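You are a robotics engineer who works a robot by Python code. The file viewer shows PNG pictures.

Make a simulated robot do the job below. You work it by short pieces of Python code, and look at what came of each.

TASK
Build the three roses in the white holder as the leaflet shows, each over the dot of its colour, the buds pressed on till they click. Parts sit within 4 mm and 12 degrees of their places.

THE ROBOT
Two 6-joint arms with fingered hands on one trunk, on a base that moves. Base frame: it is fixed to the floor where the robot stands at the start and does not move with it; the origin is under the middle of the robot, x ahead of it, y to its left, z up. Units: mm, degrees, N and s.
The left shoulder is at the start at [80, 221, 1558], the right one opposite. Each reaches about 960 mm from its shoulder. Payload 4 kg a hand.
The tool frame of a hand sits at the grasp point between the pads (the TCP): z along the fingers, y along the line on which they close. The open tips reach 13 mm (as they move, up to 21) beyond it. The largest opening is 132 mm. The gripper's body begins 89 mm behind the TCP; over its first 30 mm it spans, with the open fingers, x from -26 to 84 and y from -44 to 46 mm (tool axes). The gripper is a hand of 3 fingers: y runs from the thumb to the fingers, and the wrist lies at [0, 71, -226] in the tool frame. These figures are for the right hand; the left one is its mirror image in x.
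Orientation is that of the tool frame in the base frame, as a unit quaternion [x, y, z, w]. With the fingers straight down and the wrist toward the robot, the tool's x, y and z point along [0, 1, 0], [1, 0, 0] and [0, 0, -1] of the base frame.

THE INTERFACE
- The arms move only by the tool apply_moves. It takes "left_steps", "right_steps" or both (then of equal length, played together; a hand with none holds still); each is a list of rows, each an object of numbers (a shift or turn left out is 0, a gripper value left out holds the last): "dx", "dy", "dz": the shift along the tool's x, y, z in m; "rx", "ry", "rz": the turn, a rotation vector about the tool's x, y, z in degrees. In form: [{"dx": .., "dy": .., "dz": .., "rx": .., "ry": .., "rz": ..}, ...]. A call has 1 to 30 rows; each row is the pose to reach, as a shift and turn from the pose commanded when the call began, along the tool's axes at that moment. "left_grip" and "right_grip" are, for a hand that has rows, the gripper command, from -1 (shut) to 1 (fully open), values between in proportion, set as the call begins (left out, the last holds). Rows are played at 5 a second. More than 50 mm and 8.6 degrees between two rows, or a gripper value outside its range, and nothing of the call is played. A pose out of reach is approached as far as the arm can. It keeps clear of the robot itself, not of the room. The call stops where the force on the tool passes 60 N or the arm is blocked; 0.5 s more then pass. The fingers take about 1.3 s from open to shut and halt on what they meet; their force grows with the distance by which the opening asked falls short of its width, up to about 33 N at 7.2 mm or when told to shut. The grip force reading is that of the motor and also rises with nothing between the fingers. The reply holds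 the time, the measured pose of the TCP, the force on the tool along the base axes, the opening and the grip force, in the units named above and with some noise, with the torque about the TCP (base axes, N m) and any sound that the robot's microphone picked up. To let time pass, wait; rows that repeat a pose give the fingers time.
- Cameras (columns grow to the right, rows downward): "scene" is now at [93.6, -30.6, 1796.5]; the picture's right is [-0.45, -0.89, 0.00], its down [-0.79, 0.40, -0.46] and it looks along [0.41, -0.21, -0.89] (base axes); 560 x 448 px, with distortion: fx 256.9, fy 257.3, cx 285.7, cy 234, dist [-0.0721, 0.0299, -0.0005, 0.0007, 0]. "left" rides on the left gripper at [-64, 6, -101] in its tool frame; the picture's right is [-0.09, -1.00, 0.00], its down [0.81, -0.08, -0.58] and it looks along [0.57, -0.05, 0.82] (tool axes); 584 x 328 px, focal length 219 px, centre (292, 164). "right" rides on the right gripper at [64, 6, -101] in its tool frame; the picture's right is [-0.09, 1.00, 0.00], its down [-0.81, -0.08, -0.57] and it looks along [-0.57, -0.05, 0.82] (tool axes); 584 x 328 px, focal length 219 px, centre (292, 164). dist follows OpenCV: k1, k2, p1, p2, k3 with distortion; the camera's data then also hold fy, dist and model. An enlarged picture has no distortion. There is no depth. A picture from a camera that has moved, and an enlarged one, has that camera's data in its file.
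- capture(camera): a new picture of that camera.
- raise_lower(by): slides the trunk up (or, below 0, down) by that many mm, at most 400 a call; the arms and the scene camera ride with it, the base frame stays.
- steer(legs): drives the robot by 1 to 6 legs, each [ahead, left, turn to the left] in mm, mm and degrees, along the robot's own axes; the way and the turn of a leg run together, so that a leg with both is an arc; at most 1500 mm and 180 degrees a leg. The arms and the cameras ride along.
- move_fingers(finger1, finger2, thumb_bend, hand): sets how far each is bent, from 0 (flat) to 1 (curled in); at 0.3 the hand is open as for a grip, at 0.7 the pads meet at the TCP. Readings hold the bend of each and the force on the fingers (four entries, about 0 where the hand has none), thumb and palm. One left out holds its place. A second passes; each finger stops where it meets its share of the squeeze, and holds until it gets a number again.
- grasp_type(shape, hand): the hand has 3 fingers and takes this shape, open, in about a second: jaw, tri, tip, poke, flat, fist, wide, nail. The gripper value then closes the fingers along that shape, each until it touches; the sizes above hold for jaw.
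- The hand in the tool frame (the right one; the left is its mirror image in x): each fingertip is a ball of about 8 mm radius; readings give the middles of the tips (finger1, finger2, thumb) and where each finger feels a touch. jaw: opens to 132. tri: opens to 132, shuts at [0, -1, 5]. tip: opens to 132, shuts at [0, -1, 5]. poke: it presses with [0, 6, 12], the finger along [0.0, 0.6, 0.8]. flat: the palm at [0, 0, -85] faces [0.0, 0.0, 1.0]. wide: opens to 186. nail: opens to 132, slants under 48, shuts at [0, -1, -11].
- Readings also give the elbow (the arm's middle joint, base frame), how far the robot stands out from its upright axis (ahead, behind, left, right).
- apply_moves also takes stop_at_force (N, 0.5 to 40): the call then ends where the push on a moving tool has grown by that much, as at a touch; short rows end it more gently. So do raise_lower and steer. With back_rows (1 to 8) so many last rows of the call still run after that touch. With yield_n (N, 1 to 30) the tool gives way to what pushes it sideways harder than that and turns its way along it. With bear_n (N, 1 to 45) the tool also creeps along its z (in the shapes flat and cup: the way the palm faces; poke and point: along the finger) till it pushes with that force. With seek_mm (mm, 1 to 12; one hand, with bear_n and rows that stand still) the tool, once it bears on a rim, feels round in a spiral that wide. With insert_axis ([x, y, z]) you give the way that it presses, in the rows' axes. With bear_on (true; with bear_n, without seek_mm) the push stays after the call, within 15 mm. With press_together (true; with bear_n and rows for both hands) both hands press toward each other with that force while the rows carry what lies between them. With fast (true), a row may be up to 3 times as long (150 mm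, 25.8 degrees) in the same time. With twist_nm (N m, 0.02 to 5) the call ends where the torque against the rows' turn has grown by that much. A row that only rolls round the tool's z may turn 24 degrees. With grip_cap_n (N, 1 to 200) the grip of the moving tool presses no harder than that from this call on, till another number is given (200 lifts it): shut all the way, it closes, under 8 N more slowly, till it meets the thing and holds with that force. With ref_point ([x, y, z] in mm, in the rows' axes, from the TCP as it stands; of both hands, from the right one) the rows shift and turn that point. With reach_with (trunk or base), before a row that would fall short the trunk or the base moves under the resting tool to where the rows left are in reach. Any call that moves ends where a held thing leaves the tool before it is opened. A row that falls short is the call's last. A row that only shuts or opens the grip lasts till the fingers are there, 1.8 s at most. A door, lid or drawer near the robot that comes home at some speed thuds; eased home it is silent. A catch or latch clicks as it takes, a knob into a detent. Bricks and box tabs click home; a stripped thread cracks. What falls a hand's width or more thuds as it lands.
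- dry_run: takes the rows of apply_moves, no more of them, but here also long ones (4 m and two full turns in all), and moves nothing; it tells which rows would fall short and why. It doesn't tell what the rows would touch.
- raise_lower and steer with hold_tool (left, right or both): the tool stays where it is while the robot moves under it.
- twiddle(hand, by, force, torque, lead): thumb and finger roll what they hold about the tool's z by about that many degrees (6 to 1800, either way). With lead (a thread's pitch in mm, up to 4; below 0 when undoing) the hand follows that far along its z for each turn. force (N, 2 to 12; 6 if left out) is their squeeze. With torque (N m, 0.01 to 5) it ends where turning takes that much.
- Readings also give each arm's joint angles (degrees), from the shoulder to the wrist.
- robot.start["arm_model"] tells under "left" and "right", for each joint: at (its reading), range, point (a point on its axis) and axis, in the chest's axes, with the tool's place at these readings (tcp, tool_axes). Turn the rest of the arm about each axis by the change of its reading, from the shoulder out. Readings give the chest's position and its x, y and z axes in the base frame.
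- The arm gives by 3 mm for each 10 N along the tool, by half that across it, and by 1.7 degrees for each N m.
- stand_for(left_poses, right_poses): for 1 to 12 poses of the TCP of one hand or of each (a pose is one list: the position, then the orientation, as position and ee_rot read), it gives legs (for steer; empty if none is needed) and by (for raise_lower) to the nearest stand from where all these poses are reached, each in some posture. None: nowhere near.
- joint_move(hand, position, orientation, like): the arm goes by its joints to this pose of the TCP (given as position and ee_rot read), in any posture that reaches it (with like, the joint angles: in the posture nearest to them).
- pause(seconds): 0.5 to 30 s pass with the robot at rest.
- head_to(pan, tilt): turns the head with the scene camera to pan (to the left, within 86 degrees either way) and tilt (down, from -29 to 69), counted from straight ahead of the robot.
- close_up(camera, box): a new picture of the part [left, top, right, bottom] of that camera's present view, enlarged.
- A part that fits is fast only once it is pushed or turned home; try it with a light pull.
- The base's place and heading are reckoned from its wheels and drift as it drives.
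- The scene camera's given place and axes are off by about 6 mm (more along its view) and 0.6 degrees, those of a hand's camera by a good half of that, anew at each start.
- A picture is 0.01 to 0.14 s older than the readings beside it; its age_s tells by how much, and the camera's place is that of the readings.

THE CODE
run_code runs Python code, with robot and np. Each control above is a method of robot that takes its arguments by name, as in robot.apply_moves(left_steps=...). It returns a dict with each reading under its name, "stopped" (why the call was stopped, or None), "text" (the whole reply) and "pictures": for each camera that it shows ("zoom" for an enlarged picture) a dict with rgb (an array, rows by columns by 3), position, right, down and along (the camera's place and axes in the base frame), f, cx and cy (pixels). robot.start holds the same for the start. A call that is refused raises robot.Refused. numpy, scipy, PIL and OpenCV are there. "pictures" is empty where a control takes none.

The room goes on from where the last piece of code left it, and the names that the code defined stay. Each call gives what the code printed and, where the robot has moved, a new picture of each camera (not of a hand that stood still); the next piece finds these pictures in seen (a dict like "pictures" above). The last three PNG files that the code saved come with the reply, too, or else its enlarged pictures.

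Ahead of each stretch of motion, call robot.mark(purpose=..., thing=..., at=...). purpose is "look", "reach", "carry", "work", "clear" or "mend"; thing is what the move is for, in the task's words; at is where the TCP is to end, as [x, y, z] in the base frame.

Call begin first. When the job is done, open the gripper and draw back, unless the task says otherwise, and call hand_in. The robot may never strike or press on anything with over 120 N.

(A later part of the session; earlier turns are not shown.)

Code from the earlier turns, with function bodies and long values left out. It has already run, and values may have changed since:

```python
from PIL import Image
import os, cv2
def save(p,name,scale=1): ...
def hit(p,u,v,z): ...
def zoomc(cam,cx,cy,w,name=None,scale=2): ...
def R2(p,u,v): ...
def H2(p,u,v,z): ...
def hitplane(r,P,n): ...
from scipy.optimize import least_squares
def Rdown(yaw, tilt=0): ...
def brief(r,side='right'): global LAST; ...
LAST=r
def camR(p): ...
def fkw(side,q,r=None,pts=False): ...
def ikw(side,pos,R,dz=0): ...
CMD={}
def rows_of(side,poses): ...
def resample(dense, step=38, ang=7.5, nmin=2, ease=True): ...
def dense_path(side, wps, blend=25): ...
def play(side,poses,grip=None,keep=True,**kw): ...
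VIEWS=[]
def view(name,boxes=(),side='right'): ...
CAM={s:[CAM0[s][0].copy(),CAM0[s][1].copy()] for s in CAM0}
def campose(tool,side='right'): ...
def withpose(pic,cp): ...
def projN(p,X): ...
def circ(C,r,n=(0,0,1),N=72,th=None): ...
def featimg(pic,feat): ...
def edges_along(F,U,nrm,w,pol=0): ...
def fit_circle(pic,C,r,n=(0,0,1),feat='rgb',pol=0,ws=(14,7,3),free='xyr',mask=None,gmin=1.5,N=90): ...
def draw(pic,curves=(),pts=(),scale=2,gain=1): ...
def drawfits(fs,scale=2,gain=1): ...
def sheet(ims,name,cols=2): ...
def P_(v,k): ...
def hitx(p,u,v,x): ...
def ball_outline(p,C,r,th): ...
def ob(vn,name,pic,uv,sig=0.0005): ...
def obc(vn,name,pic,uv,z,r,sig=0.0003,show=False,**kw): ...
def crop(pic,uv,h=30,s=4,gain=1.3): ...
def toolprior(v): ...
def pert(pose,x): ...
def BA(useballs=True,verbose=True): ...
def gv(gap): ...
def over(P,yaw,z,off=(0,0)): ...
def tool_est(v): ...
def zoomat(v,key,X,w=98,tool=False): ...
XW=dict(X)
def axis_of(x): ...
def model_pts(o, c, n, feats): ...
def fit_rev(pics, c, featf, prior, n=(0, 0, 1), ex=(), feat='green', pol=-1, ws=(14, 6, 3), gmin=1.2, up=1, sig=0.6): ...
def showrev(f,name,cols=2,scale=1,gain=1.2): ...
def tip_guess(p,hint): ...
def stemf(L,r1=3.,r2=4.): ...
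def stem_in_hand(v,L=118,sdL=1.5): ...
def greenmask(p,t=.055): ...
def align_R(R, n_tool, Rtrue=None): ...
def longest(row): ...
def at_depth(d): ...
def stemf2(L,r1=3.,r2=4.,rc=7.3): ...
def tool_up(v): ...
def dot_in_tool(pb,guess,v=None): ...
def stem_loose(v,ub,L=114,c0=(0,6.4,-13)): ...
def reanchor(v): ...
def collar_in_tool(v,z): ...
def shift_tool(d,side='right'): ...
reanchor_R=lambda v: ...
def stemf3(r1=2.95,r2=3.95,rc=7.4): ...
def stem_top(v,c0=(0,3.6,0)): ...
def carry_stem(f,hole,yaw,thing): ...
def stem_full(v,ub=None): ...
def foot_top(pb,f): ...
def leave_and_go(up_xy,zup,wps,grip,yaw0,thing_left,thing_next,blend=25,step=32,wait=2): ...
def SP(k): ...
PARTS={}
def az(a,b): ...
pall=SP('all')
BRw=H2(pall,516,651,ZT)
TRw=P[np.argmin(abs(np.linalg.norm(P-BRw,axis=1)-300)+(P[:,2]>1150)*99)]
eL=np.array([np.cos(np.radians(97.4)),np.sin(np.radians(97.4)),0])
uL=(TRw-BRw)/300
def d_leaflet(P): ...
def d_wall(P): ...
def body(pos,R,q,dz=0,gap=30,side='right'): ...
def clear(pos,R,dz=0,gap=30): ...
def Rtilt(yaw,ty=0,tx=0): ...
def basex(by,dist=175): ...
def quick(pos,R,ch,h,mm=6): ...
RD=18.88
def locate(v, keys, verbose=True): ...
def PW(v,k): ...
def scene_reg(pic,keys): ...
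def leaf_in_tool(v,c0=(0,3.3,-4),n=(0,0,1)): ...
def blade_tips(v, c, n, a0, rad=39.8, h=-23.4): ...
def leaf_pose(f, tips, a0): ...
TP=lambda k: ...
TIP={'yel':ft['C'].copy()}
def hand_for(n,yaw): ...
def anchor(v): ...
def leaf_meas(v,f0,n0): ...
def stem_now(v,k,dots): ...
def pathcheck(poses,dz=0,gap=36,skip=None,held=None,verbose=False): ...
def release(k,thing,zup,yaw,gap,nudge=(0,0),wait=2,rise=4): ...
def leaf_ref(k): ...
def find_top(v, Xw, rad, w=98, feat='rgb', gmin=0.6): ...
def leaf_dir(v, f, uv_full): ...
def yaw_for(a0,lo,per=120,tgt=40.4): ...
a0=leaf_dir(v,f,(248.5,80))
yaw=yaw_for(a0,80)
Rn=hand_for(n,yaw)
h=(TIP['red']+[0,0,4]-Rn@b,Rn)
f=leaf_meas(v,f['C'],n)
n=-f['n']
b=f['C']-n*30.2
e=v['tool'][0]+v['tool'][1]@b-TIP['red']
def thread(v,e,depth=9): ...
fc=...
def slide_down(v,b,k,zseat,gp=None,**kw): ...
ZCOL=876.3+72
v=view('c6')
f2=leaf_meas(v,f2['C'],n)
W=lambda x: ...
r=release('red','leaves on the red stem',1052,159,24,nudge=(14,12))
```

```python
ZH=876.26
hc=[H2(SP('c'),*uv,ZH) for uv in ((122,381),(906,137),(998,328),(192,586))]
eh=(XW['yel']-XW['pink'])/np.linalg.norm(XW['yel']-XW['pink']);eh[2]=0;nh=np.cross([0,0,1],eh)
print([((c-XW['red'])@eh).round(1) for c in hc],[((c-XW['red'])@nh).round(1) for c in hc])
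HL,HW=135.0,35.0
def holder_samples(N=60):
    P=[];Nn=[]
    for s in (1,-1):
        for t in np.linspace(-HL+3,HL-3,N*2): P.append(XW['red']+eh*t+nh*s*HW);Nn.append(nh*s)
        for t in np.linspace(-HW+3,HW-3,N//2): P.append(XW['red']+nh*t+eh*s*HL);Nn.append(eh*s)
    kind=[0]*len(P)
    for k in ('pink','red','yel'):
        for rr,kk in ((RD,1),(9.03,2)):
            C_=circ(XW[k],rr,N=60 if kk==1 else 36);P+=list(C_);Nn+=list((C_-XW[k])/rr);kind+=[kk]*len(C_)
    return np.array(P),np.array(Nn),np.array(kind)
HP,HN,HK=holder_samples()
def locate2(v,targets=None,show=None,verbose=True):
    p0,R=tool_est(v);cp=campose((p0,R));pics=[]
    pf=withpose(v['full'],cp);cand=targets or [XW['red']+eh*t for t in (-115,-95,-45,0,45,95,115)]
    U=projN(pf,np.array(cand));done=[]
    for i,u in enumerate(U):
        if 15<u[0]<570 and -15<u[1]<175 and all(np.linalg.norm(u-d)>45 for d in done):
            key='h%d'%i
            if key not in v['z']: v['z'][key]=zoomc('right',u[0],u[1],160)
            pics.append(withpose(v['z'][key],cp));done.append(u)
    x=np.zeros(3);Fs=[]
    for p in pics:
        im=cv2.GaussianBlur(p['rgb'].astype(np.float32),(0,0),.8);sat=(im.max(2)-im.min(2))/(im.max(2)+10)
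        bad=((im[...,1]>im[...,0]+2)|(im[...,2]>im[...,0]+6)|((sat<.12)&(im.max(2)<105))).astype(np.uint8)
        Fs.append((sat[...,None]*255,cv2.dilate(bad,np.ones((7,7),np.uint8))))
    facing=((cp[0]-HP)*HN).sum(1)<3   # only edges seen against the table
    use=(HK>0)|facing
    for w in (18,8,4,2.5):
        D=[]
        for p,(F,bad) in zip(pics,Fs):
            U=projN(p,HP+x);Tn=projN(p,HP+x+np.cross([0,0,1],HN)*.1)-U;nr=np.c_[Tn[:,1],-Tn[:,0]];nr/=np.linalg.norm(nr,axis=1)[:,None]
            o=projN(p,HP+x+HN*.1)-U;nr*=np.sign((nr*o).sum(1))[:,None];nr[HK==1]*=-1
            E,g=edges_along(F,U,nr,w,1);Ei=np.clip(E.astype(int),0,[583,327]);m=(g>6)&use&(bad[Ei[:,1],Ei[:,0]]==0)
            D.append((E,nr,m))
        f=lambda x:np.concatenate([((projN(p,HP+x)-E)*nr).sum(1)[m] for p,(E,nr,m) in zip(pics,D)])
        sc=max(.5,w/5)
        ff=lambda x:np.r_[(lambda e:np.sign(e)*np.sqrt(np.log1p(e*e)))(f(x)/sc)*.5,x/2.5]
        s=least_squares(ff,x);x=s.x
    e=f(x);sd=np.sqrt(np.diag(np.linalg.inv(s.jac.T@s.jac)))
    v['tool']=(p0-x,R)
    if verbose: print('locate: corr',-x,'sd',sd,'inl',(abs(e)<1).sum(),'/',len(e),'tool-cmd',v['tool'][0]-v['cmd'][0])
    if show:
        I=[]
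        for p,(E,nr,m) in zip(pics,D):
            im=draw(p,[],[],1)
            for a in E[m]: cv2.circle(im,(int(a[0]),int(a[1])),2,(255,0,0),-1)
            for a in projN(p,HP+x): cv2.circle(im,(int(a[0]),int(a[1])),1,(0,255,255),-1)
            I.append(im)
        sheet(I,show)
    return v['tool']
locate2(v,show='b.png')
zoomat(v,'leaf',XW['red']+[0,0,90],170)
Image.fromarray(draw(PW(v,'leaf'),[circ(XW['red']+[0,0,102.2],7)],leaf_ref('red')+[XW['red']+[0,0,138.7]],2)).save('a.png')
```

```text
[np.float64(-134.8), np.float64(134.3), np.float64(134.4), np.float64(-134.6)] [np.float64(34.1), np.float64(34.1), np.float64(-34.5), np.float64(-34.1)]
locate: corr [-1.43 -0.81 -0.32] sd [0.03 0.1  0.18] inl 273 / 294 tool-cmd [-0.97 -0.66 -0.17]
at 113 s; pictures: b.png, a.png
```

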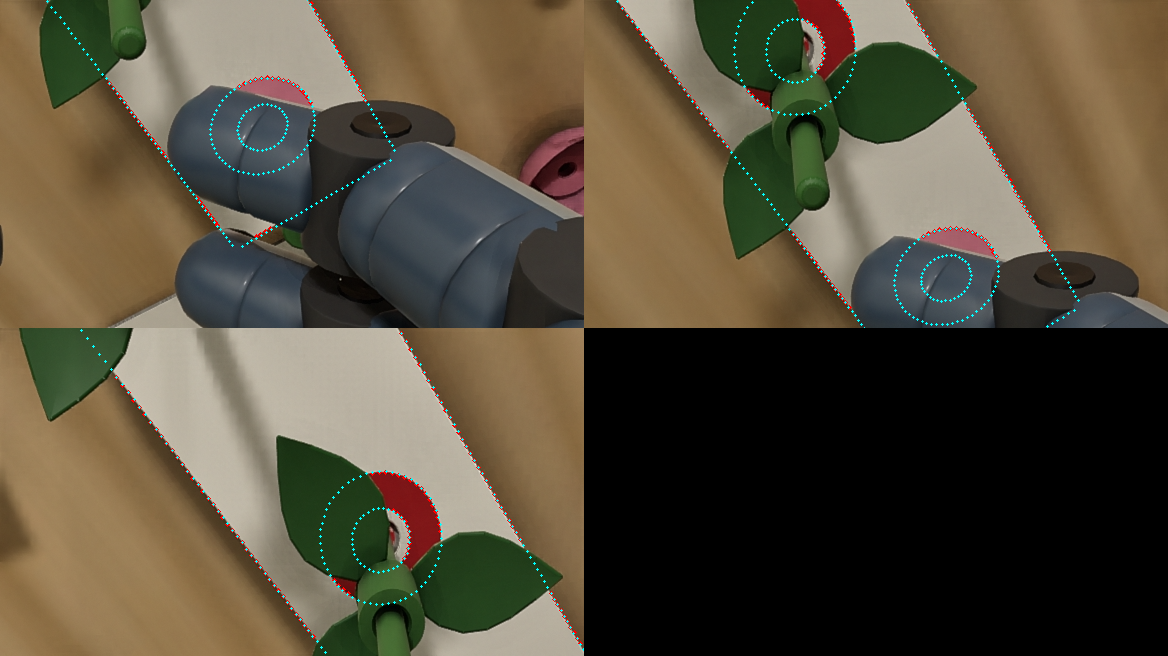

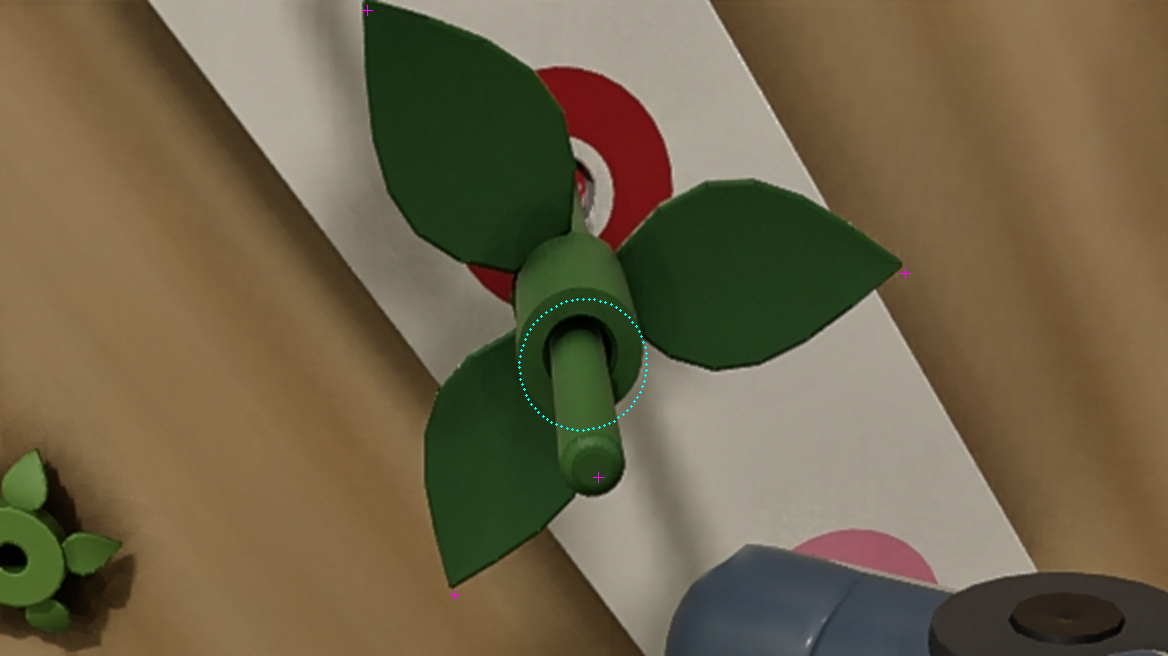

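```python
HL,HW=134.55,34.3;HP,HN,HK=holder_samples()
locate2(v);anchor(v)
vc0=[x for x in VIEWS if x['name']=='c0'][0]
print(hit(withpose(vc0['full'],campose(vc0['tool'])),341.5,233.5,851),PARTS['leaf1'])
L1=PARTS['leaf1']+[2,0,0]
for dz in (-55,-65,-75):
    print(dz,[(y,clear(*over(L1,y,846.5,(0,3)),dz)[:2],clear(*over(L1,y,862,(0,3)),dz)[1],clear(*over(L1,y,885,(0,3)),dz)[1]) for y in (170,176,182,188,194,200)])
```

```text
locate: corr [-1.43  1.52 -5.78] sd [0.03 0.13 0.19] inl 236 / 258 tool-cmd [-0.97  1.67 -5.64]
[792.77  80.32 851.  ] [790.3  81.  850.8]
-55 [(170, (-99, -99), -99, 35), (176, (-99, -99), 31, 30), (182, (-99, -99), 24, 27), (188, (16, 27), 20, 24), (194, (21, 20), 17, 22), (200, (21, 17), 16, 21)]
-65 [(170, (-99, -99), 26, 27), (176, (13, 29), 19, 23), (182, (22, 17), 15, 20), (188, (26, 11), 11, 18), (194, (28, 8), 9, 16), (200, (19, 6), 8, 15)]
-75 [(170, (19, 20), 16, 20), (176, (25, 11), 11, 17), (182, (29, 5), 7, 14), (188, (32, 1), 4, 12), (194, (27, -1), 2, 10), (200, (17, -3), 1, 9)]
at 113 s; pictures: none, as the robot has not moved
```

```python
HL,HW=135.,35.;HP,HN,HK=holder_samples()
locate2(v);anchor(v)
L1=np.array([792.5,80.5,850.8])
pre=(np.array([770.,-10,1030]),Rdown(184))
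ps=resample(dense_path('right',[((640,-210,1065),170),((745,-90,1045),180),pre],blend=[50,50]),step=38)
print(pathcheck(ps,gap=36,skip='red'),len(ps))
print([clear(pre[0]+[0,0,dz],pre[1],dz) for dz in (0,-30,-60)])
c0=list(CMD['right']);CMD['right']=[pre[0]+[0,0,-60],pre[1]]
ps2=resample(dense_path('right',[over(L1,188,925,(0,3)),over(L1,188,885,(0,3))],blend=30),step=30);CMD['right']=c0
print(pathcheck(ps2+[over(L1,188,z,(0,3)) for z in (870,858,846.5)],dz=-60,verbose=True))
```

```text
locate: corr [-1.43 -0.81 -0.32] sd [0.03 0.1  0.18] inl 273 / 294 tool-cmd [-0.97 -0.66 -0.17]
{'j': 13, 'leaflet': 56, 'wall': 67, 'rose': 53} 12
[(20, 104, 'fore', 68, 'thumb'), (20, 75, 'fore', 68, 'thumb'), (20, 47, 'fore', 68, 'thumb')]
[774.   4. 963.] -175 [ -11.   22.    0.   78.  -18.  -64. -151.] 21 43 61 85
[781.  30. 950.] -174 [ -13.   25.    0.   71.  -20.  -61. -149.] 23 38 50 94
[788.  56. 937.] -173 [ -15.   29.    0.   63.  -21.  -57. -147.] 25 36 39 108
[794.  77. 919.] -172 [ -16.   33.    0.   54.  -23.  -52. -144.] 28 33 30 123
[795.  81. 895.] -172 [ -16.   35.    0.   46.  -24.  -47. -141.] 31 25 29 127
[795.  81. 885.] -172 [ -16.   36.    0.   43.  -25.  -45. -139.] 33 21 29 128
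[795.  81. 870.] -172 [ -16.   37.    0.   37.  -27.  -41. -137.] 35 17 29 131
[795.  81. 858.] -172 [ -16.   39.    0.   32.  -29.  -38. -134.] 30 15 29 136
[795.  81. 846.] -172 [ -16.   42.    0.   24.  -33.  -34. -130.] 22 17 29 145
{'j': 21, 'leaflet': 15, 'wall': 29, 'rose': 85}
at 113 s; pictures: none, as the robot has not moved
```

```python
robot.mark(purpose='reach',thing='leaves for the pink rose',at=list(over(L1,188,846.5,(0,3))[0]))
r=play('right',ps,grip=gv(36),grip_cap_n=7.5)
def trunk(by):
    z0=LAST['chest position'][2]
    r=robot.raise_lower(by=by);brief(r);CMD['right'][0]=CMD['right'][0]+[0,0,by];CMD['left'][0]=CMD['left'][0]+[0,0,by]
    print('   meas-cmd',np.array(r['right_position'])-CMD['right'][0],'left',r['left_position'],r['trunk travel left (down, up)']);return r
r=trunk(-60)
assert r['stopped'] is None
ps2=resample(dense_path('right',[over(L1,188,925,(0,3)),over(L1,188,885,(0,3))],blend=30),step=30)
print(pathcheck(ps2))
r=play('right',ps2);print(r['right_elbow'])
v=view('d0');f=find_top(v,L1,6.98);Image.fromarray(drawfits([f],1,1.3)).save('a.png')
zoomc('scene',250,225,140,'b.png',2)
```

```text
t 116.0 stopped None pos [772.6, -9.3, 1031.1] yaw -176.0 tilt 0.00 F [-0.1, -0.7, -0.3] gap 36.8 gf 0.0 q [-10.2, 20.3, 0.0, 82.5, -17.6, -66.7, -152.5] chest [114.7, -83.8, 1557.9]
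   meas-cmd [2.6 0.7 1.1] [ 0.    0.   -0.03]
t 117.4 stopped None pos [774.1, -7.3, 971.1] yaw -176.0 tilt 0.11 F [0.2, 0.7, 0.0] gap 36.8 gf 0.1 q [-10.2, 20.3, 0.0, 82.4, -17.6, -66.6, -152.5] chest [113.5, -83.9, 1498.5]
   meas-cmd [4.1 2.7 1.1] left [512.5, 481.1, 883.4] [-751.0, 89.0]
{'j': 21, 'leaflet': 20, 'wall': 29, 'rose': 85}
t 119.6 stopped None pos [800.5, 82.1, 885.4] yaw -172.5 tilt 0.16 F [-0.9, 0.2, -0.3] gap 36.8 gf 0.0 q [-16.3, 35.5, 0.0, 43.5, -25.3, -45.2, -139.2] chest [114.0, -83.4, 1498.6]
   meas-cmd [5.03 1.18 0.4 ] [-0.01  0.16 -0.46]
[461.7, -125.0, 1214.2]
top at [791.67  82.12 851.05] off [-0.83  1.62  0.25] 84
at 120 s; pictures: scene, right, left, a.png, b.png
```

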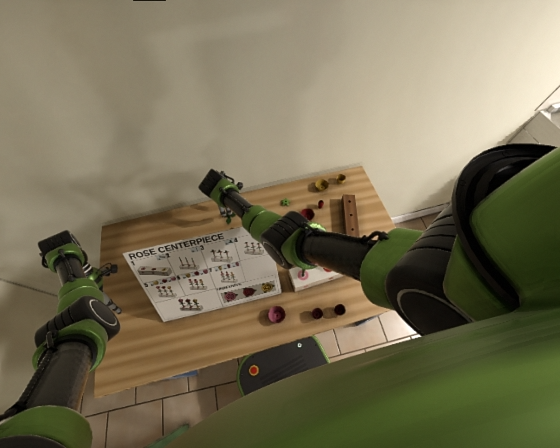

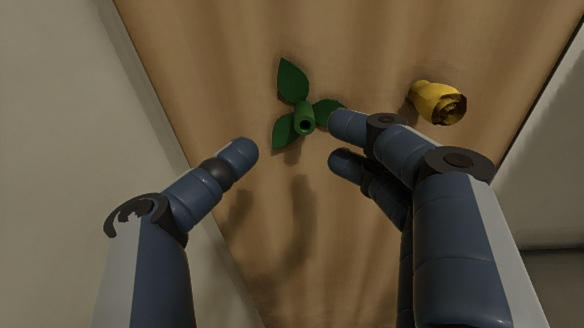

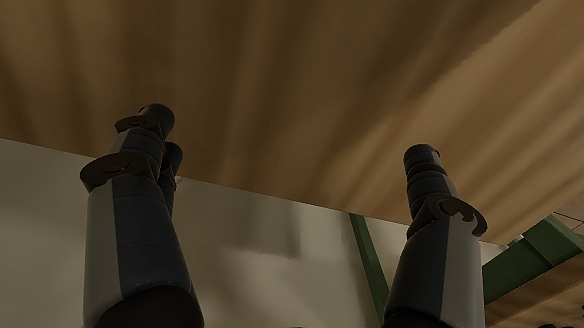

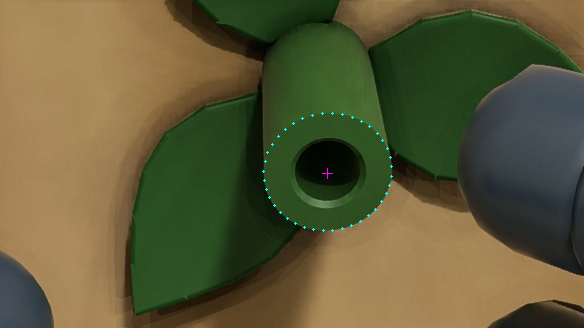

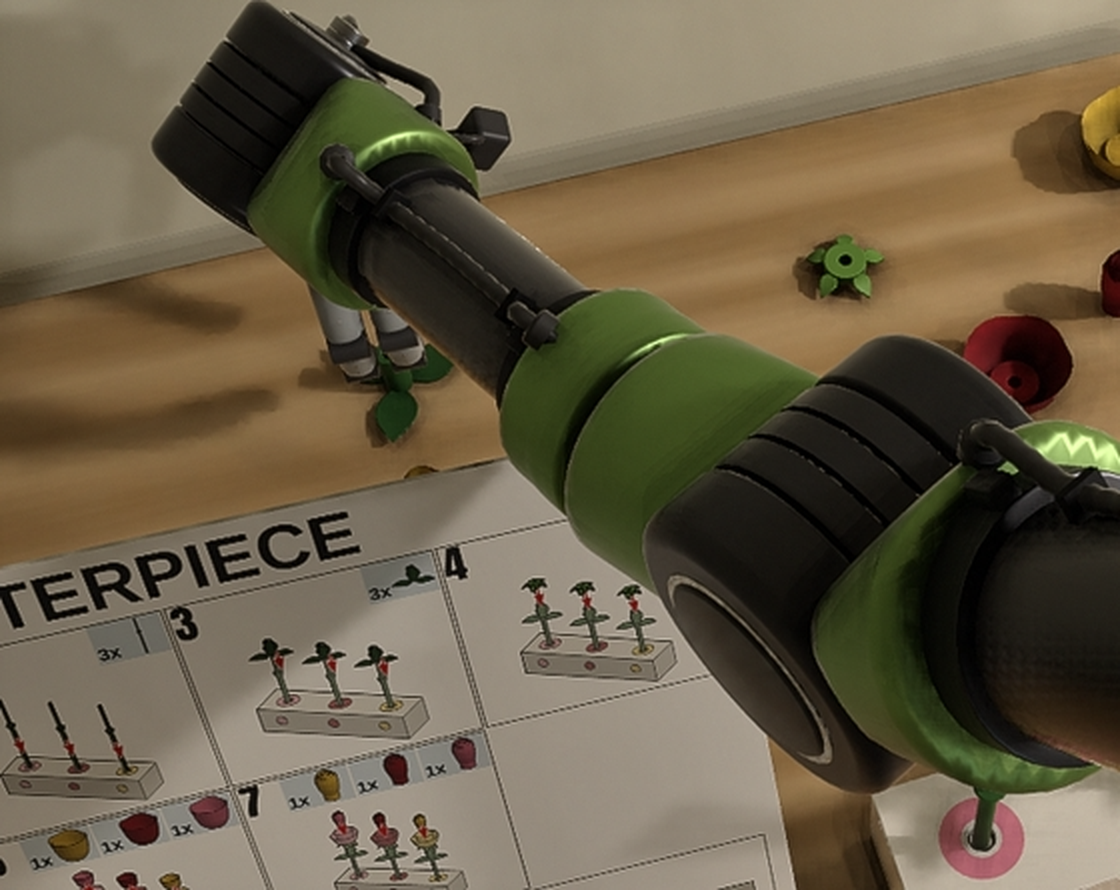

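```python
vd0=v
for k,(u,w_) in dict(ybud=(437,102)).items(): v['z'][k]=zoomc('right',u,w_,110)
V={x['name']:x for x in VIEWS}
ims=[]
for nm in ('b4','b5','b0','Z'):
    vv=V[nm];tl=vv.get('tool') or tool_est(vv);pf=withpose(vv['full'],campose(tl))
    edge=[TRw+eL*t for t in np.linspace(0,420,15)]+[TRw-uL*t for t in np.linspace(0,300,15)]
    I=draw(pf,[np.array(edge)],[TRw],2,1.4);ims.append(I[250:656,750:1168])
sheet(ims,'a.png',4);save(v['z']['ybud'],'b.png')
```

```text
at 120 s; pictures: a.png, b.png
```

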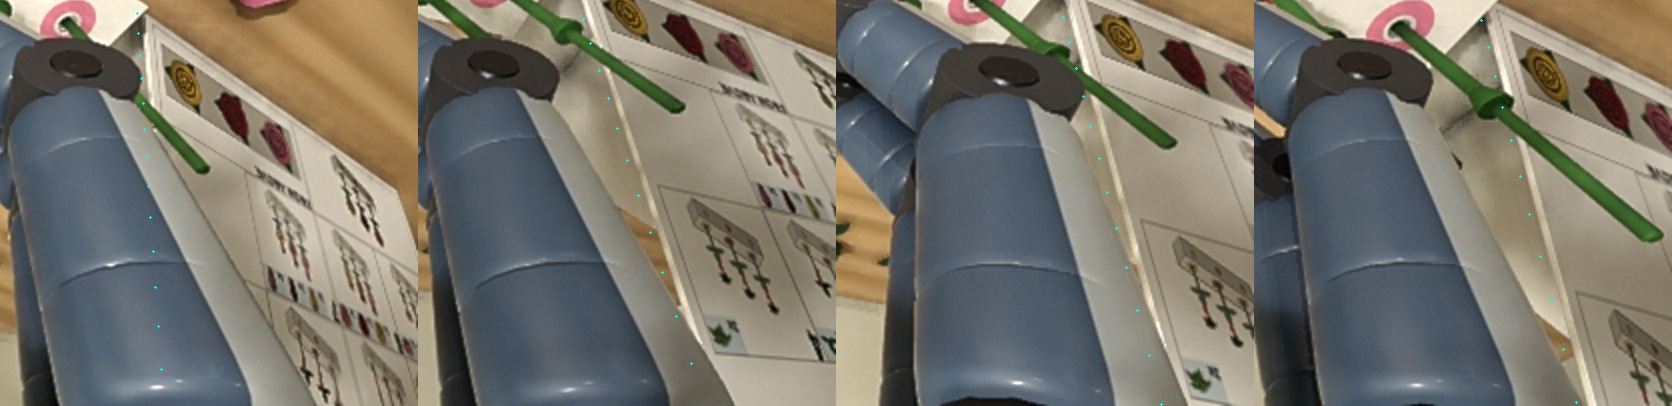

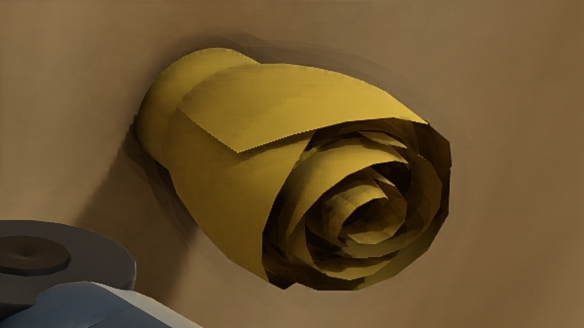

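```python
def edge_plane(nm,a,b):
    vv=V[nm];tl=vv.get('tool') or tool_est(vv);pf=withpose(vv['full'],campose(tl));o,d1=R2(pf,*a);_,d2=R2(pf,*b);n_=np.cross(d1,d2);return o,n_/np.linalg.norm(n_)
for nm,a,b in (('b5',(936,310),(1053,625)),('Z',(998,300),(1092,653)),('b0',(999,330),(1100,653))):
    o,n_=edge_plane(nm,a,b);print(nm,hitplane(R2(SP('a'),783,479),o,n_),hitplane(R2(pall,516,651),o,n_))
print(TRw,BRw)
```

```text
b5 [ 591.22  -78.46 1091.66] [446.91 -95.14 822.27]
Z [ 593.89  -78.4  1086.66] [445.1  -95.08 829.89]
b0 [ 591.72  -78.45 1090.72] [447.44 -95.16 820.06]
[ 597.72  -78.31 1079.51] [447.34 -95.16 820.5 ]
at 120 s; pictures: none, as the robot has not moved
```

```python
TRw=np.array([592.3,-78.4,1090.]);BRw=np.array([446.5,-95.1,824.]);LH=np.linalg.norm(TRw-BRw);uL=(TRw-BRw)/LH
def d_leaflet(P):
    Q=np.atleast_2d(P)-BRw;a=np.clip(Q@eL,0,422);b=np.clip(Q@uL,0,LH)
    return np.linalg.norm(Q-a[:,None]*eL-b[:,None]*uL,axis=1)
def fore(pos,R,dz=0):
    q,m=ikw('right',pos,R,dz)
    if q is None: return None
    P=[p+[0,0,dz] for p in fkw('right',q,pts=True)[2]];L_=np.linalg.norm(P[4]-P[5]);s=np.linspace(0,L_+60,60);X_=P[5]+(P[4]-P[5])/L_*s[:,None];d=d_leaflet(X_)
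    return round(q[3]),'axis %.0f at %.0f'%(d.min(),s[d.argmin()]),'green %.0f'%(d[s>170].min()-42)
Cw=f['C'].copy()
print('now',fore(*tool_est(v)))
for dz in (0,4,8):
  for y in (182,185,188,192,196):
    print(dz,y,[fore(*over(Cw,y,z,(0,2.5)),dz) for z in (862,849)])
```

```text
now (42, 'axis 56 at 164', 'green 14')
0 182 [(33, 'axis 51 at 159', 'green 11'), (24, 'axis 54 at 159', 'green 14')]
0 185 [(34, 'axis 49 at 159', 'green 9'), (26, 'axis 51 at 159', 'green 10')]
0 188 [(35, 'axis 48 at 159', 'green 7'), (28, 'axis 48 at 159', 'green 8')]
0 192 [(37, 'axis 46 at 159', 'green 5'), (30, 'axis 46 at 159', 'green 5')]
0 196 [(38, 'axis 45 at 164', 'green 4'), (31, 'axis 44 at 164', 'green 3')]
4 182 [(30, 'axis 55 at 159', 'green 15'), (20, 'axis 61 at 154', 'green 21')]
4 185 [(32, 'axis 53 at 159', 'green 13'), (23, 'axis 56 at 154', 'green 16')]
4 188 [(33, 'axis 51 at 159', 'green 11'), (25, 'axis 53 at 159', 'green 13')]
4 192 [(35, 'axis 49 at 159', 'green 9'), (27, 'axis 50 at 159', 'green 10')]
4 196 [(36, 'axis 48 at 159', 'green 7'), (29, 'axis 48 at 159', 'green 8')]
8 182 [(28, 'axis 59 at 154', 'green 19'), None]
8 185 [(30, 'axis 57 at 154', 'green 17'), (17, 'axis 65 at 154', 'green 26')]
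8 188 [(31, 'axis 55 at 159', 'green 15'), (21, 'axis 60 at 154', 'green 20')]
8 192 [(33, 'axis 53 at 159', 'green 13'), (24, 'axis 56 at 154', 'green 16')]
8 196 [(34, 'axis 51 at 159', 'green 11'), (26, 'axis 53 at 159', 'green 13')]
at 120 s; pictures: none, as the robot has not moved
```

```python
anchor(v)
g=over(Cw,181,Cw[2]-2.5,(0,2.5));print(fore(*g))
ps=resample(dense_path('right',[(g[0]+[0,0,24],182),g],blend=8),step=10);print([fore(*p) for p in ps])
r=play('right',ps)
v=view('d1');f=leaf_in_tool(v,(0,2.5,-2.5));I=[drawfits([f],1,1.3)]
d=f['C']-[0,2.5,-2.5];print(d,r['right_elbow'])
if f['inl']>60 and np.linalg.norm(d)<4:
    d[2]=min(d[2],0)
    r=play('right',[shift_tool(d*.8)]*6,grip=-1,grip_cap_n=7.5)
    print(r['right_finger forces'],r.get('right_touch'),r['right_fingertips'])
    v=view('d2');p=zoomat(v,'c',(0,3,-3),110,True);I.append(p['rgb'])
sheet(I,'a.png')
```

```text
(23, 'axis 55 at 159', 'green 15')
[(40, 'axis 54 at 164', 'green 13'), (37, 'axis 52 at 159', 'green 11'), (32, 'axis 52 at 159', 'green 11'), (26, 'axis 54 at 159', 'green 13'), (23, 'axis 55 at 159', 'green 15')]
t 121.8 stopped None pos [797.3, 84.9, 850.8] yaw -178.7 tilt 0.34 F [0.4, -0.6, -1.0] gap 36.8 gf 0.1 q [-17.4, 41.7, 0.0, 25.9, -36.9, -39.1, -121.0] chest [115.6, -83.1, 1498.2]
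   meas-cmd [3.13 2.74 2.25] [-0.24 -0.25  0.3 ]
tube top [ 1.74  3.41 -0.93] 81
[1.74 0.91 1.57] [481.4, -100.7, 1246.3]
t 123.5 stopped None pos [795.3, 81.7, 850.1] yaw -178.9 tilt 0.26 F [0.2, 1.3, -0.2] gap 3.7 gf 5.7 q [-17.3, 40.7, 0.0, 27.8, -36.2, -39.8, -122.0] chest [115.7, -83.1, 1498.2]
   meas-cmd [1.83 0.94 1.55] [-0.24 -0.08  0.13]
[2.4, 3.8, 0.0, 0.0, 5.4, 0.1] [[4.8, 5.7, 4.6], [-7.0, 7.3, 4.5], [-1.0, -2.8, 4.7]] [[12.2, 7.8, 5.5], [-11.8, 10.7, 5.0], [0.2, -9.0, 2.9]]
at 124 s; pictures: scene, right, a.png
```

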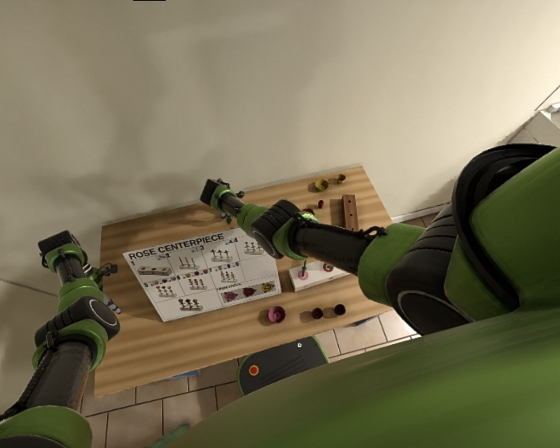

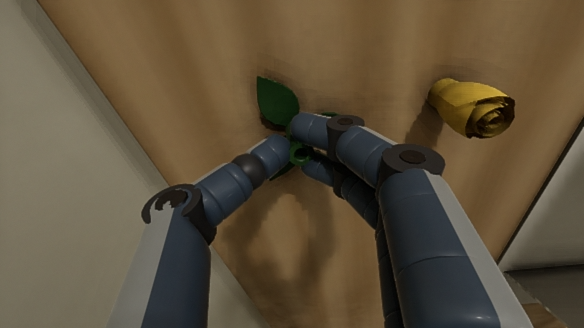

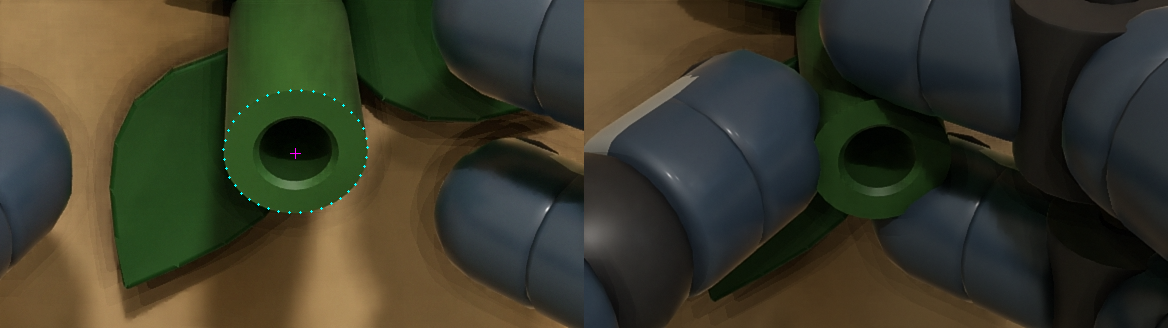

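```python
robot.mark(purpose='carry',thing='leaves onto the pink stem',at=list(XW['pink']+[0,0,175]))
r=trunk(64)
print(r['right_finger forces'],r.get('right_touch'),r['right_fingertips'])
v=view('d3');p=zoomat(v,'c',(0,3,-3),110,True)
def leaf_meas2(v,f0,n0):
    # outer rim and the bore's chamfer edge together
    p=zoomat(v,'c',f0,110,True)
    fb=fit_circle(p,f0,4.17,n=-n0,free='xy',ws=(22,10,5),gmin=.4)
    f=fit_circle(p,fb['C'],6.98,n=-n0,free='xyzn',ws=(6,4,2),gmin=.5);fb=fit_circle(p,f['C'],4.17,n=f['n'],free='xyr',ws=(3,2),gmin=.3)
    print('top',f['C'],'up',-f['n'][:2]*57.3,f['inl'],round(f['rms'],2),'bore',fb['C'],fb['r'],fb['inl']);return f,fb
f,fb=leaf_meas2(v,np.array([0,3.5,-1.7]),np.array([0,.05,-1.]))
for k,(u,w_) in dict(l1=(262,85),l2=(335,115),l3=(275,170)).items(): v['z'][k]=zoomc('right',u,w_,98)
sheet([drawfits([f,fb],1,1.5)]+[draw(v['z'][k],[],[],1,1.5) for k in ('l1','l2','l3')],'a.png')
```

```text
t 124.9 stopped None pos [795.3, 81.3, 914.1] yaw -178.9 tilt 0.26 F [0.2, -0.5, 0.7] gap 3.0 gf 5.2 q [-17.3, 40.2, 0.0, 28.7, -35.9, -40.2, -122.4] chest [114.8, -83.4, 1561.6]
   meas-cmd [1.83 0.54 1.55] left [510.7, 481.4, 945.9] [-815.0, 25.0]
[2.0, 3.6, 0.0, 0.0, 4.4, 0.1] [[4.8, 6.2, 5.3], [-5.6, 6.9, 5.4], [-1.3, -3.4, 3.3]] [[12.2, 7.8, 5.5], [-11.9, 9.3, 4.3], [-0.2, -10.0, 4.2]]
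top [-1.29  3.57  1.  ] up [-3.55  1.35] 40 0.53 bore [-1.54  3.47  1.  ] 4.064933863570145 37
at 125 s; pictures: scene, right, left, a.png
```

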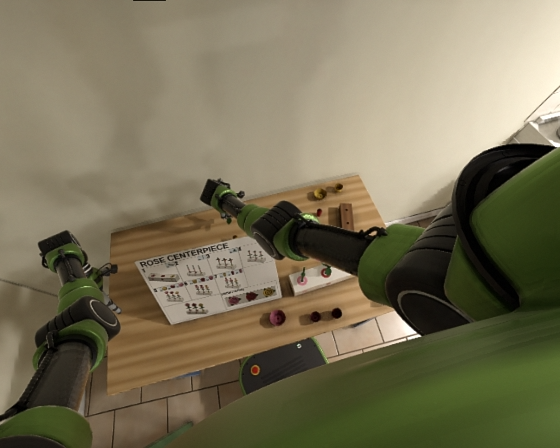

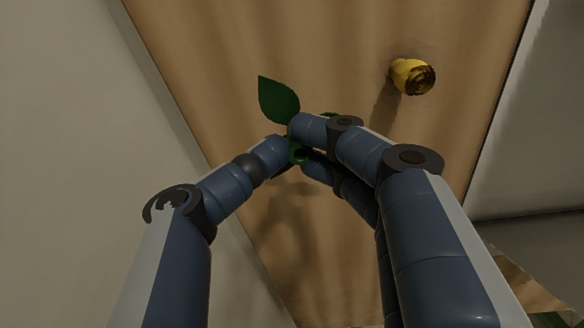

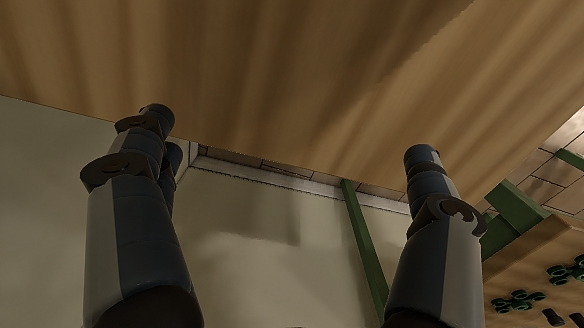

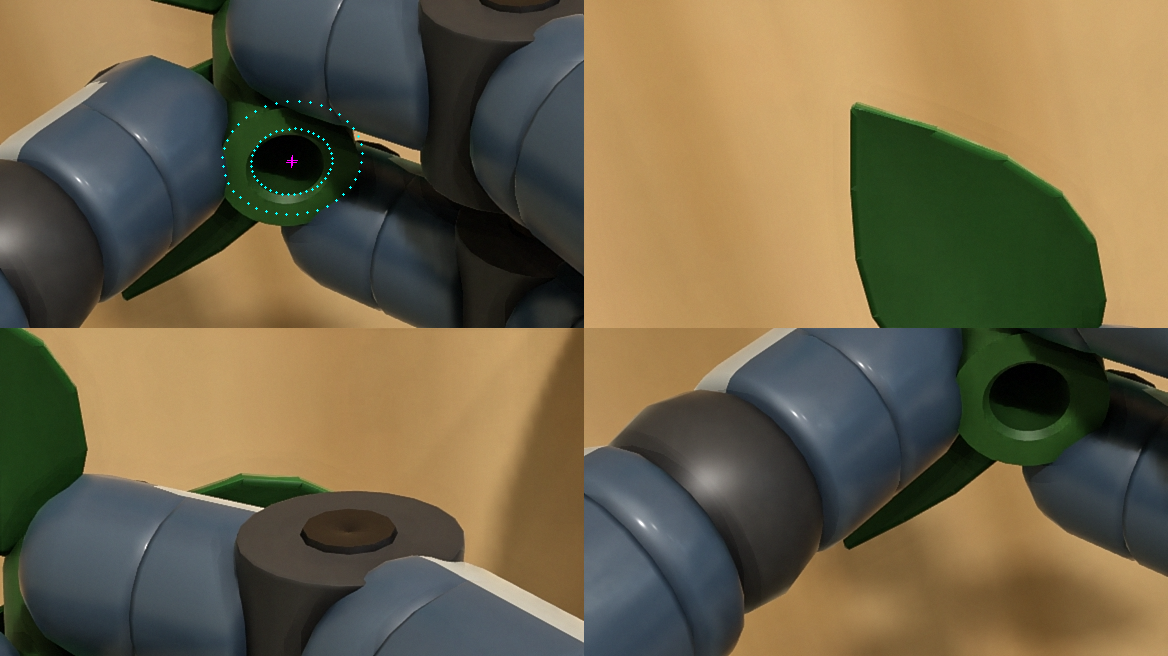

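```python
def leaf_joint(v,c0,n0,a0,tips):
    p=zoomat(v,'c',c0,110,True);F=featimg(p,'rgb');x=np.r_[c0,n0[:2],a0];x0=x.copy()
    nn=lambda x:np.array([x[3],x[4],-np.sqrt(1-x[3]**2-x[4]**2)])
    rings=lambda x:np.vstack([circ(x[:3],6.98,nn(x),80),circ(x[:3],4.15,nn(x),50)])
    for w in (6,4,2.5):
        U=projN(p,rings(x));c=projN(p,x[:3])[0];nr=np.vstack([(lambda T:np.c_[T[:,1],-T[:,0]])(np.roll(A,-1,0)-np.roll(A,1,0)) for A in (U[:80],U[80:])]);nr/=np.linalg.norm(nr,axis=1)[:,None]
        E,g=edges_along(F,U,nr,w);m=g>.5
        def ff(x):
            e=((projN(p,rings(x))-E)*nr).sum(1)[m]/max(.5,w/5);P=blade_tips(None,x[:3],nn(x),x[5],39.95,-23.15)
            return np.r_[np.sign(e)*np.sqrt(np.log1p(e*e)),np.concatenate([(projN(q,P[k])[0]-uv)/.7 for q,uv,k in tips]),(x[2]-x0[2])/1.5]
        s=least_squares(ff,x,x_scale=[1,1,1,.02,.02,1]);x=s.x
    print('top',x[:3],'up',x[3:5]*57.3,'a0',x[5],'inl',(abs(s.fun[:m.sum()])<1).sum(),m.sum(),'tips',s.fun[m.sum():])
    return x[:3],nn(x),x[5],draw(p,[rings(x)[::2]],[],1,1.5)
TP=lambda k: withpose(v['z'][k],CAM['right'])
c,n,a0,I=leaf_joint(v,hit(TP('c'),286,167,-2.2),np.array([0,.05,-1]),-25,[(TP('l1'),(270,103),0),(TP('l3'),(262,219),2)])
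yaw=yaw_for(a0,100);print(yaw)
TIP['pink']=XW['pink']+[-.5,.2,138.7]
reanchor(v)
b=c-n*30.2;Rn=hand_for(n,yaw);h=(TIP['pink']+[0,0,9]-Rn@b,Rn);p0,R0=CMD['right']
ps=resample(dense_path('right',[((770,-20,985),179),((690,-175,1058),174),(h[0]+[50,-8,12],Rn),h],blend=[40,50,25]),step=36)
print(len(ps),pathcheck(ps,gap=10,skip='pink',held=[(0,0,22,40)]),ikw('right',*h))
Image.fromarray(I).save('a.png')
```

```text
top [-0.56  3.09 -1.68] up [-1.06  2.35] a0 -26.047982519759124 inl 72 103 tips [ 0.22  1.49 -0.36 -1.61  0.35]
164.35201748024087
16 {'j': 11, 'leaflet': 55, 'wall': 41, 'rose': 44} (array([ -11.35,  -27.94,    0.  ,  135.68,  -26.22,  -80.02, -134.81]), np.float64(11.324696846871888))
at 125 s; pictures: a.png
```

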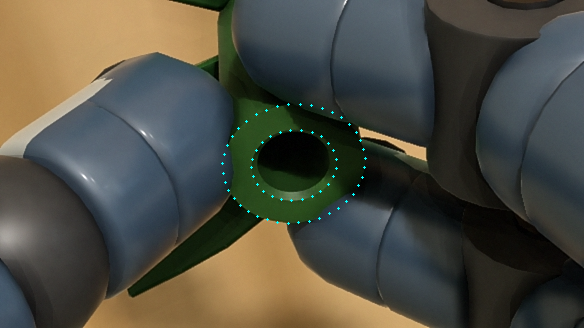

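```python
t_=robot.dry_run(right_steps=rows_of('right',ps))['text'];assert t_.startswith('every row'),t_
r=play('right',ps+[ps[-1]]);print(r['right_finger forces'],r.get('right_touch'),r['right_fingertips'])
def blade_tip_px(v,key,P,cen):
    p=zoomat(v,key,P,98,True);u=projN(p,P)[0];d=u-projN(p,P*.9+cen*.1)[0];d/=np.linalg.norm(d)
    m=greenmask(p,.12).astype(np.uint8);m=cv2.morphologyEx(m,cv2.MORPH_OPEN,np.ones((2,2),np.uint8));ys,xs=np.nonzero(m);Q=np.c_[xs,ys]+.5-u
    near=np.linalg.norm(Q,axis=1)<40;Q=Q[near];s=Q@d;k=s>s.max()-2.5;return p,u+Q[k].mean(0)
def leaf_auto(v,c,n,a0,ks=(0,2)):
    P=blade_tips(None,c,n,a0,39.95,-23.15);tips=[]
    for k in ks:
        p,uv=blade_tip_px(v,'l%d'%k,P[k],c-n*23);tips.append((p,uv,k))
    out=leaf_joint(v,c,n,a0,tips);return out+([crop(p,uv,40,3) for p,uv,k in tips],)
v=view('d4');c,n,a0,I,Ic=leaf_auto(v,c,n,a0);fc=stem_now(v,'pink',['pink'])
W=lambda x:v['tool'][0]+v['tool'][1]@x
print('bore - tip',W(c-n*30.2)-TIP['pink'],'axis',v['tool'][1]@n*57.3)
sheet([I,drawfits([fc],1)]+Ic,'a.png')
```

```text
t 129.6 stopped None pos [488.2, -175.2, 1052.2] yaw 164.5 tilt 2.50 F [-0.2, -0.9, -0.5] gap 3.0 gf 5.1 q [-12.1, -27.9, 0.0, 135.6, -26.4, -80.6, -134.4] chest [113.2, -84.3, 1562.0]
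   meas-cmd [ 0.48  2.63 -0.15] [-0.15  0.02  0.12]
[1.8, 4.0, 0.0, 0.0, 4.2, 0.0] [[4.9, 5.4, 4.8], [-5.8, 7.3, 4.9], [-0.8, -3.0, 4.3]] [[12.2, 7.8, 5.5], [-11.9, 9.3, 4.3], [-0.1, -10.2, 3.3]]
top [-0.73  3.44 -1.01] up [0.8  4.32] a0 -25.540488232147666 inl 83 114 tips [-0.02 -0.1   0.16 -0.29  0.45]
pink [ 2.38  1.51 -0.18] 69
collar [-0.62  0.57 70.3 ] 41 tool-cmd [-2.39 -0.53 -0.19]
bore - tip [-1.45  0.36  8.19] axis [-2.38 -1.18 57.24]
at 130 s; pictures: scene, right, a.png
```

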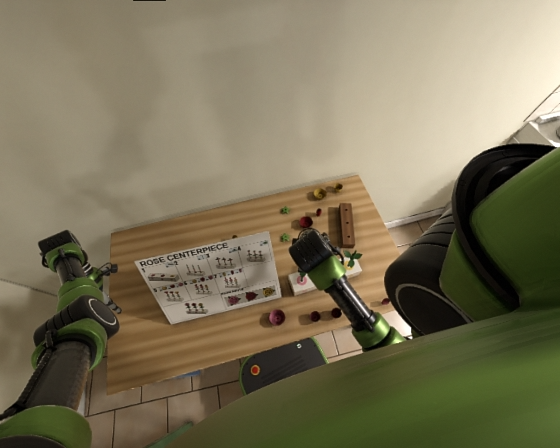

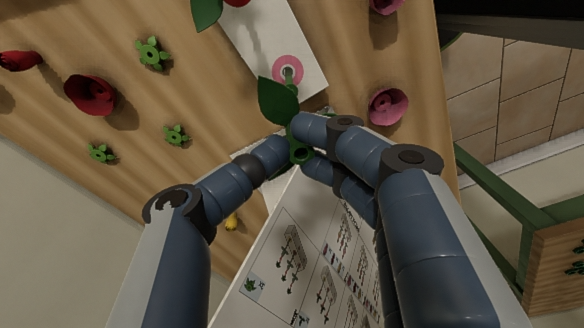

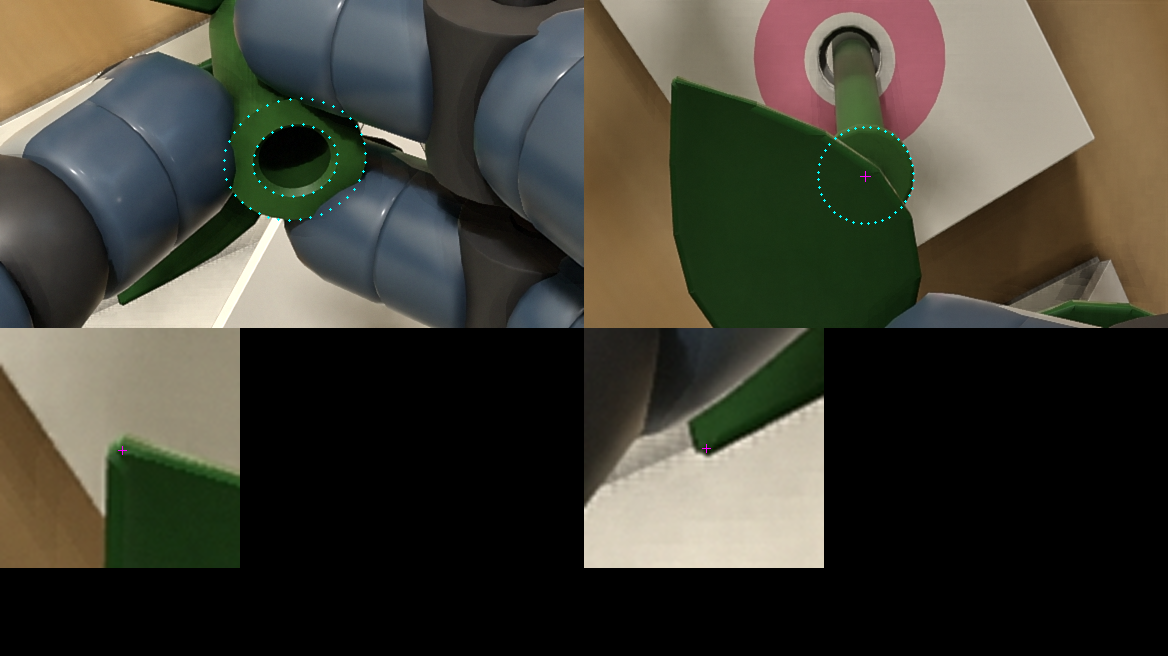

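```python
TIP['pink']=XW['pink']+[-.8,.6,138.7]
anchor(v);e=W(c-n*30.2)-TIP['pink']
def thread(v,e,depth=9):
    p0,R0=CMD['right'];D=e[2]+depth;c=np.r_[-e[:2],0]
    zs=([0] if (np.hypot(*e[:2])>.7 and e[2]<5) else [])+list(np.arange(e[2]-2,0.5,-4)[::-1])+[e[2]-.5,e[2]+1,e[2]+2.5]+list(np.linspace(e[2]+2.5,D,max(2,int(np.ceil((depth-2.5)/2.3))+1))[1:])
    return play('right',[(p0+c-[0,0,z],R0) for z in zs],stop_at_force=3)
r=thread(v,e);print(r['right_finger forces'])
v=view('d5');c2,n2,a2,I,Ic=leaf_auto(v,c,n,a0);fc=stem_now(v,'pink',['pink'])
e=W(c2-n2*30.2)-TIP['pink'];print('bore - tip',e)
ims=[I,drawfits([fc],1)]
if r['stopped'] is None and e[2]<-6.5 and np.hypot(*e[:2])<2:
    r=slide_down(v,c2-n2*30.2,'pink',ZCOL+.6,gp=c2-n2*6)
    print(r['right_finger forces'],r.get('right_touch'))
    v=view('d6');c2,n2,a2,I,Ic=leaf_auto(v,c2,n2,a2);zoomat(v,'pink',XW['pink']);locate(v,['pink']);ims.append(I)
    print('bore - dot',W(c2-n2*30.2)-XW['pink'],W(c2)-XW['pink'])
sheet(ims,'a.png')
```

```text
t 131.8 stopped None pos [489.5, -176.2, 1036.5] yaw 164.5 tilt 2.50 F [0.0, -0.5, -0.5] gap 3.0 gf 5.6 q [-12.0, -28.2, 0.0, 133.2, -26.6, -78.0, -133.3] chest [113.1, -84.3, 1562.0]
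   meas-cmd [3.01 2.13 1.53] [-0.07  0.    0.04]
[1.9, 4.0, 0.0, 0.0, 4.1, 0.0]
top [-0.75  3.45 -0.97] up [0.8  4.33] a0 -25.544278888974063 inl 75 110 tips [-0.12  0.07 -0.02 -0.51  0.03]
pink [ 1.47  1.23 -1.15] 64
collar [-0.64  0.67 70.3 ] 37 tool-cmd [-0.05  0.17  1.76]
bore - tip [-0.06  0.18 -7.28]
slide [ 1.86 -0.29  0.  ] 58.78593685777912
t 135.0 stopped None pos [490.7, -176.4, 977.4] yaw 164.5 tilt 2.50 F [0.0, 0.5, 0.7] gap 3.5 gf 4.7 q [-11.6, -28.5, 0.0, 123.4, -27.8, -68.9, -128.8] chest [113.1, -84.3, 1562.0]
   meas-cmd [2.35 2.22 1.22] [-0.07  0.    0.04]
[2.0, 4.2, 0.1, 0.0, 4.1, 0.0] [[6.0, 5.8, 4.8], [-7.0, 6.7, 5.8], [-1.3, -3.0, 4.6]]
top [-0.76  2.88 -1.06] up [0.67 2.31] a0 -25.547082104209103 inl 82 107 tips [-0.43 -0.55 -0.17  0.25 -0.06]
pink [ 1.49  0.98 -0.42] 55
bore - dot [ 0.71  0.86 71.6 ] [  0.5    0.02 101.79]
at 135 s; pictures: scene, right, a.png
```

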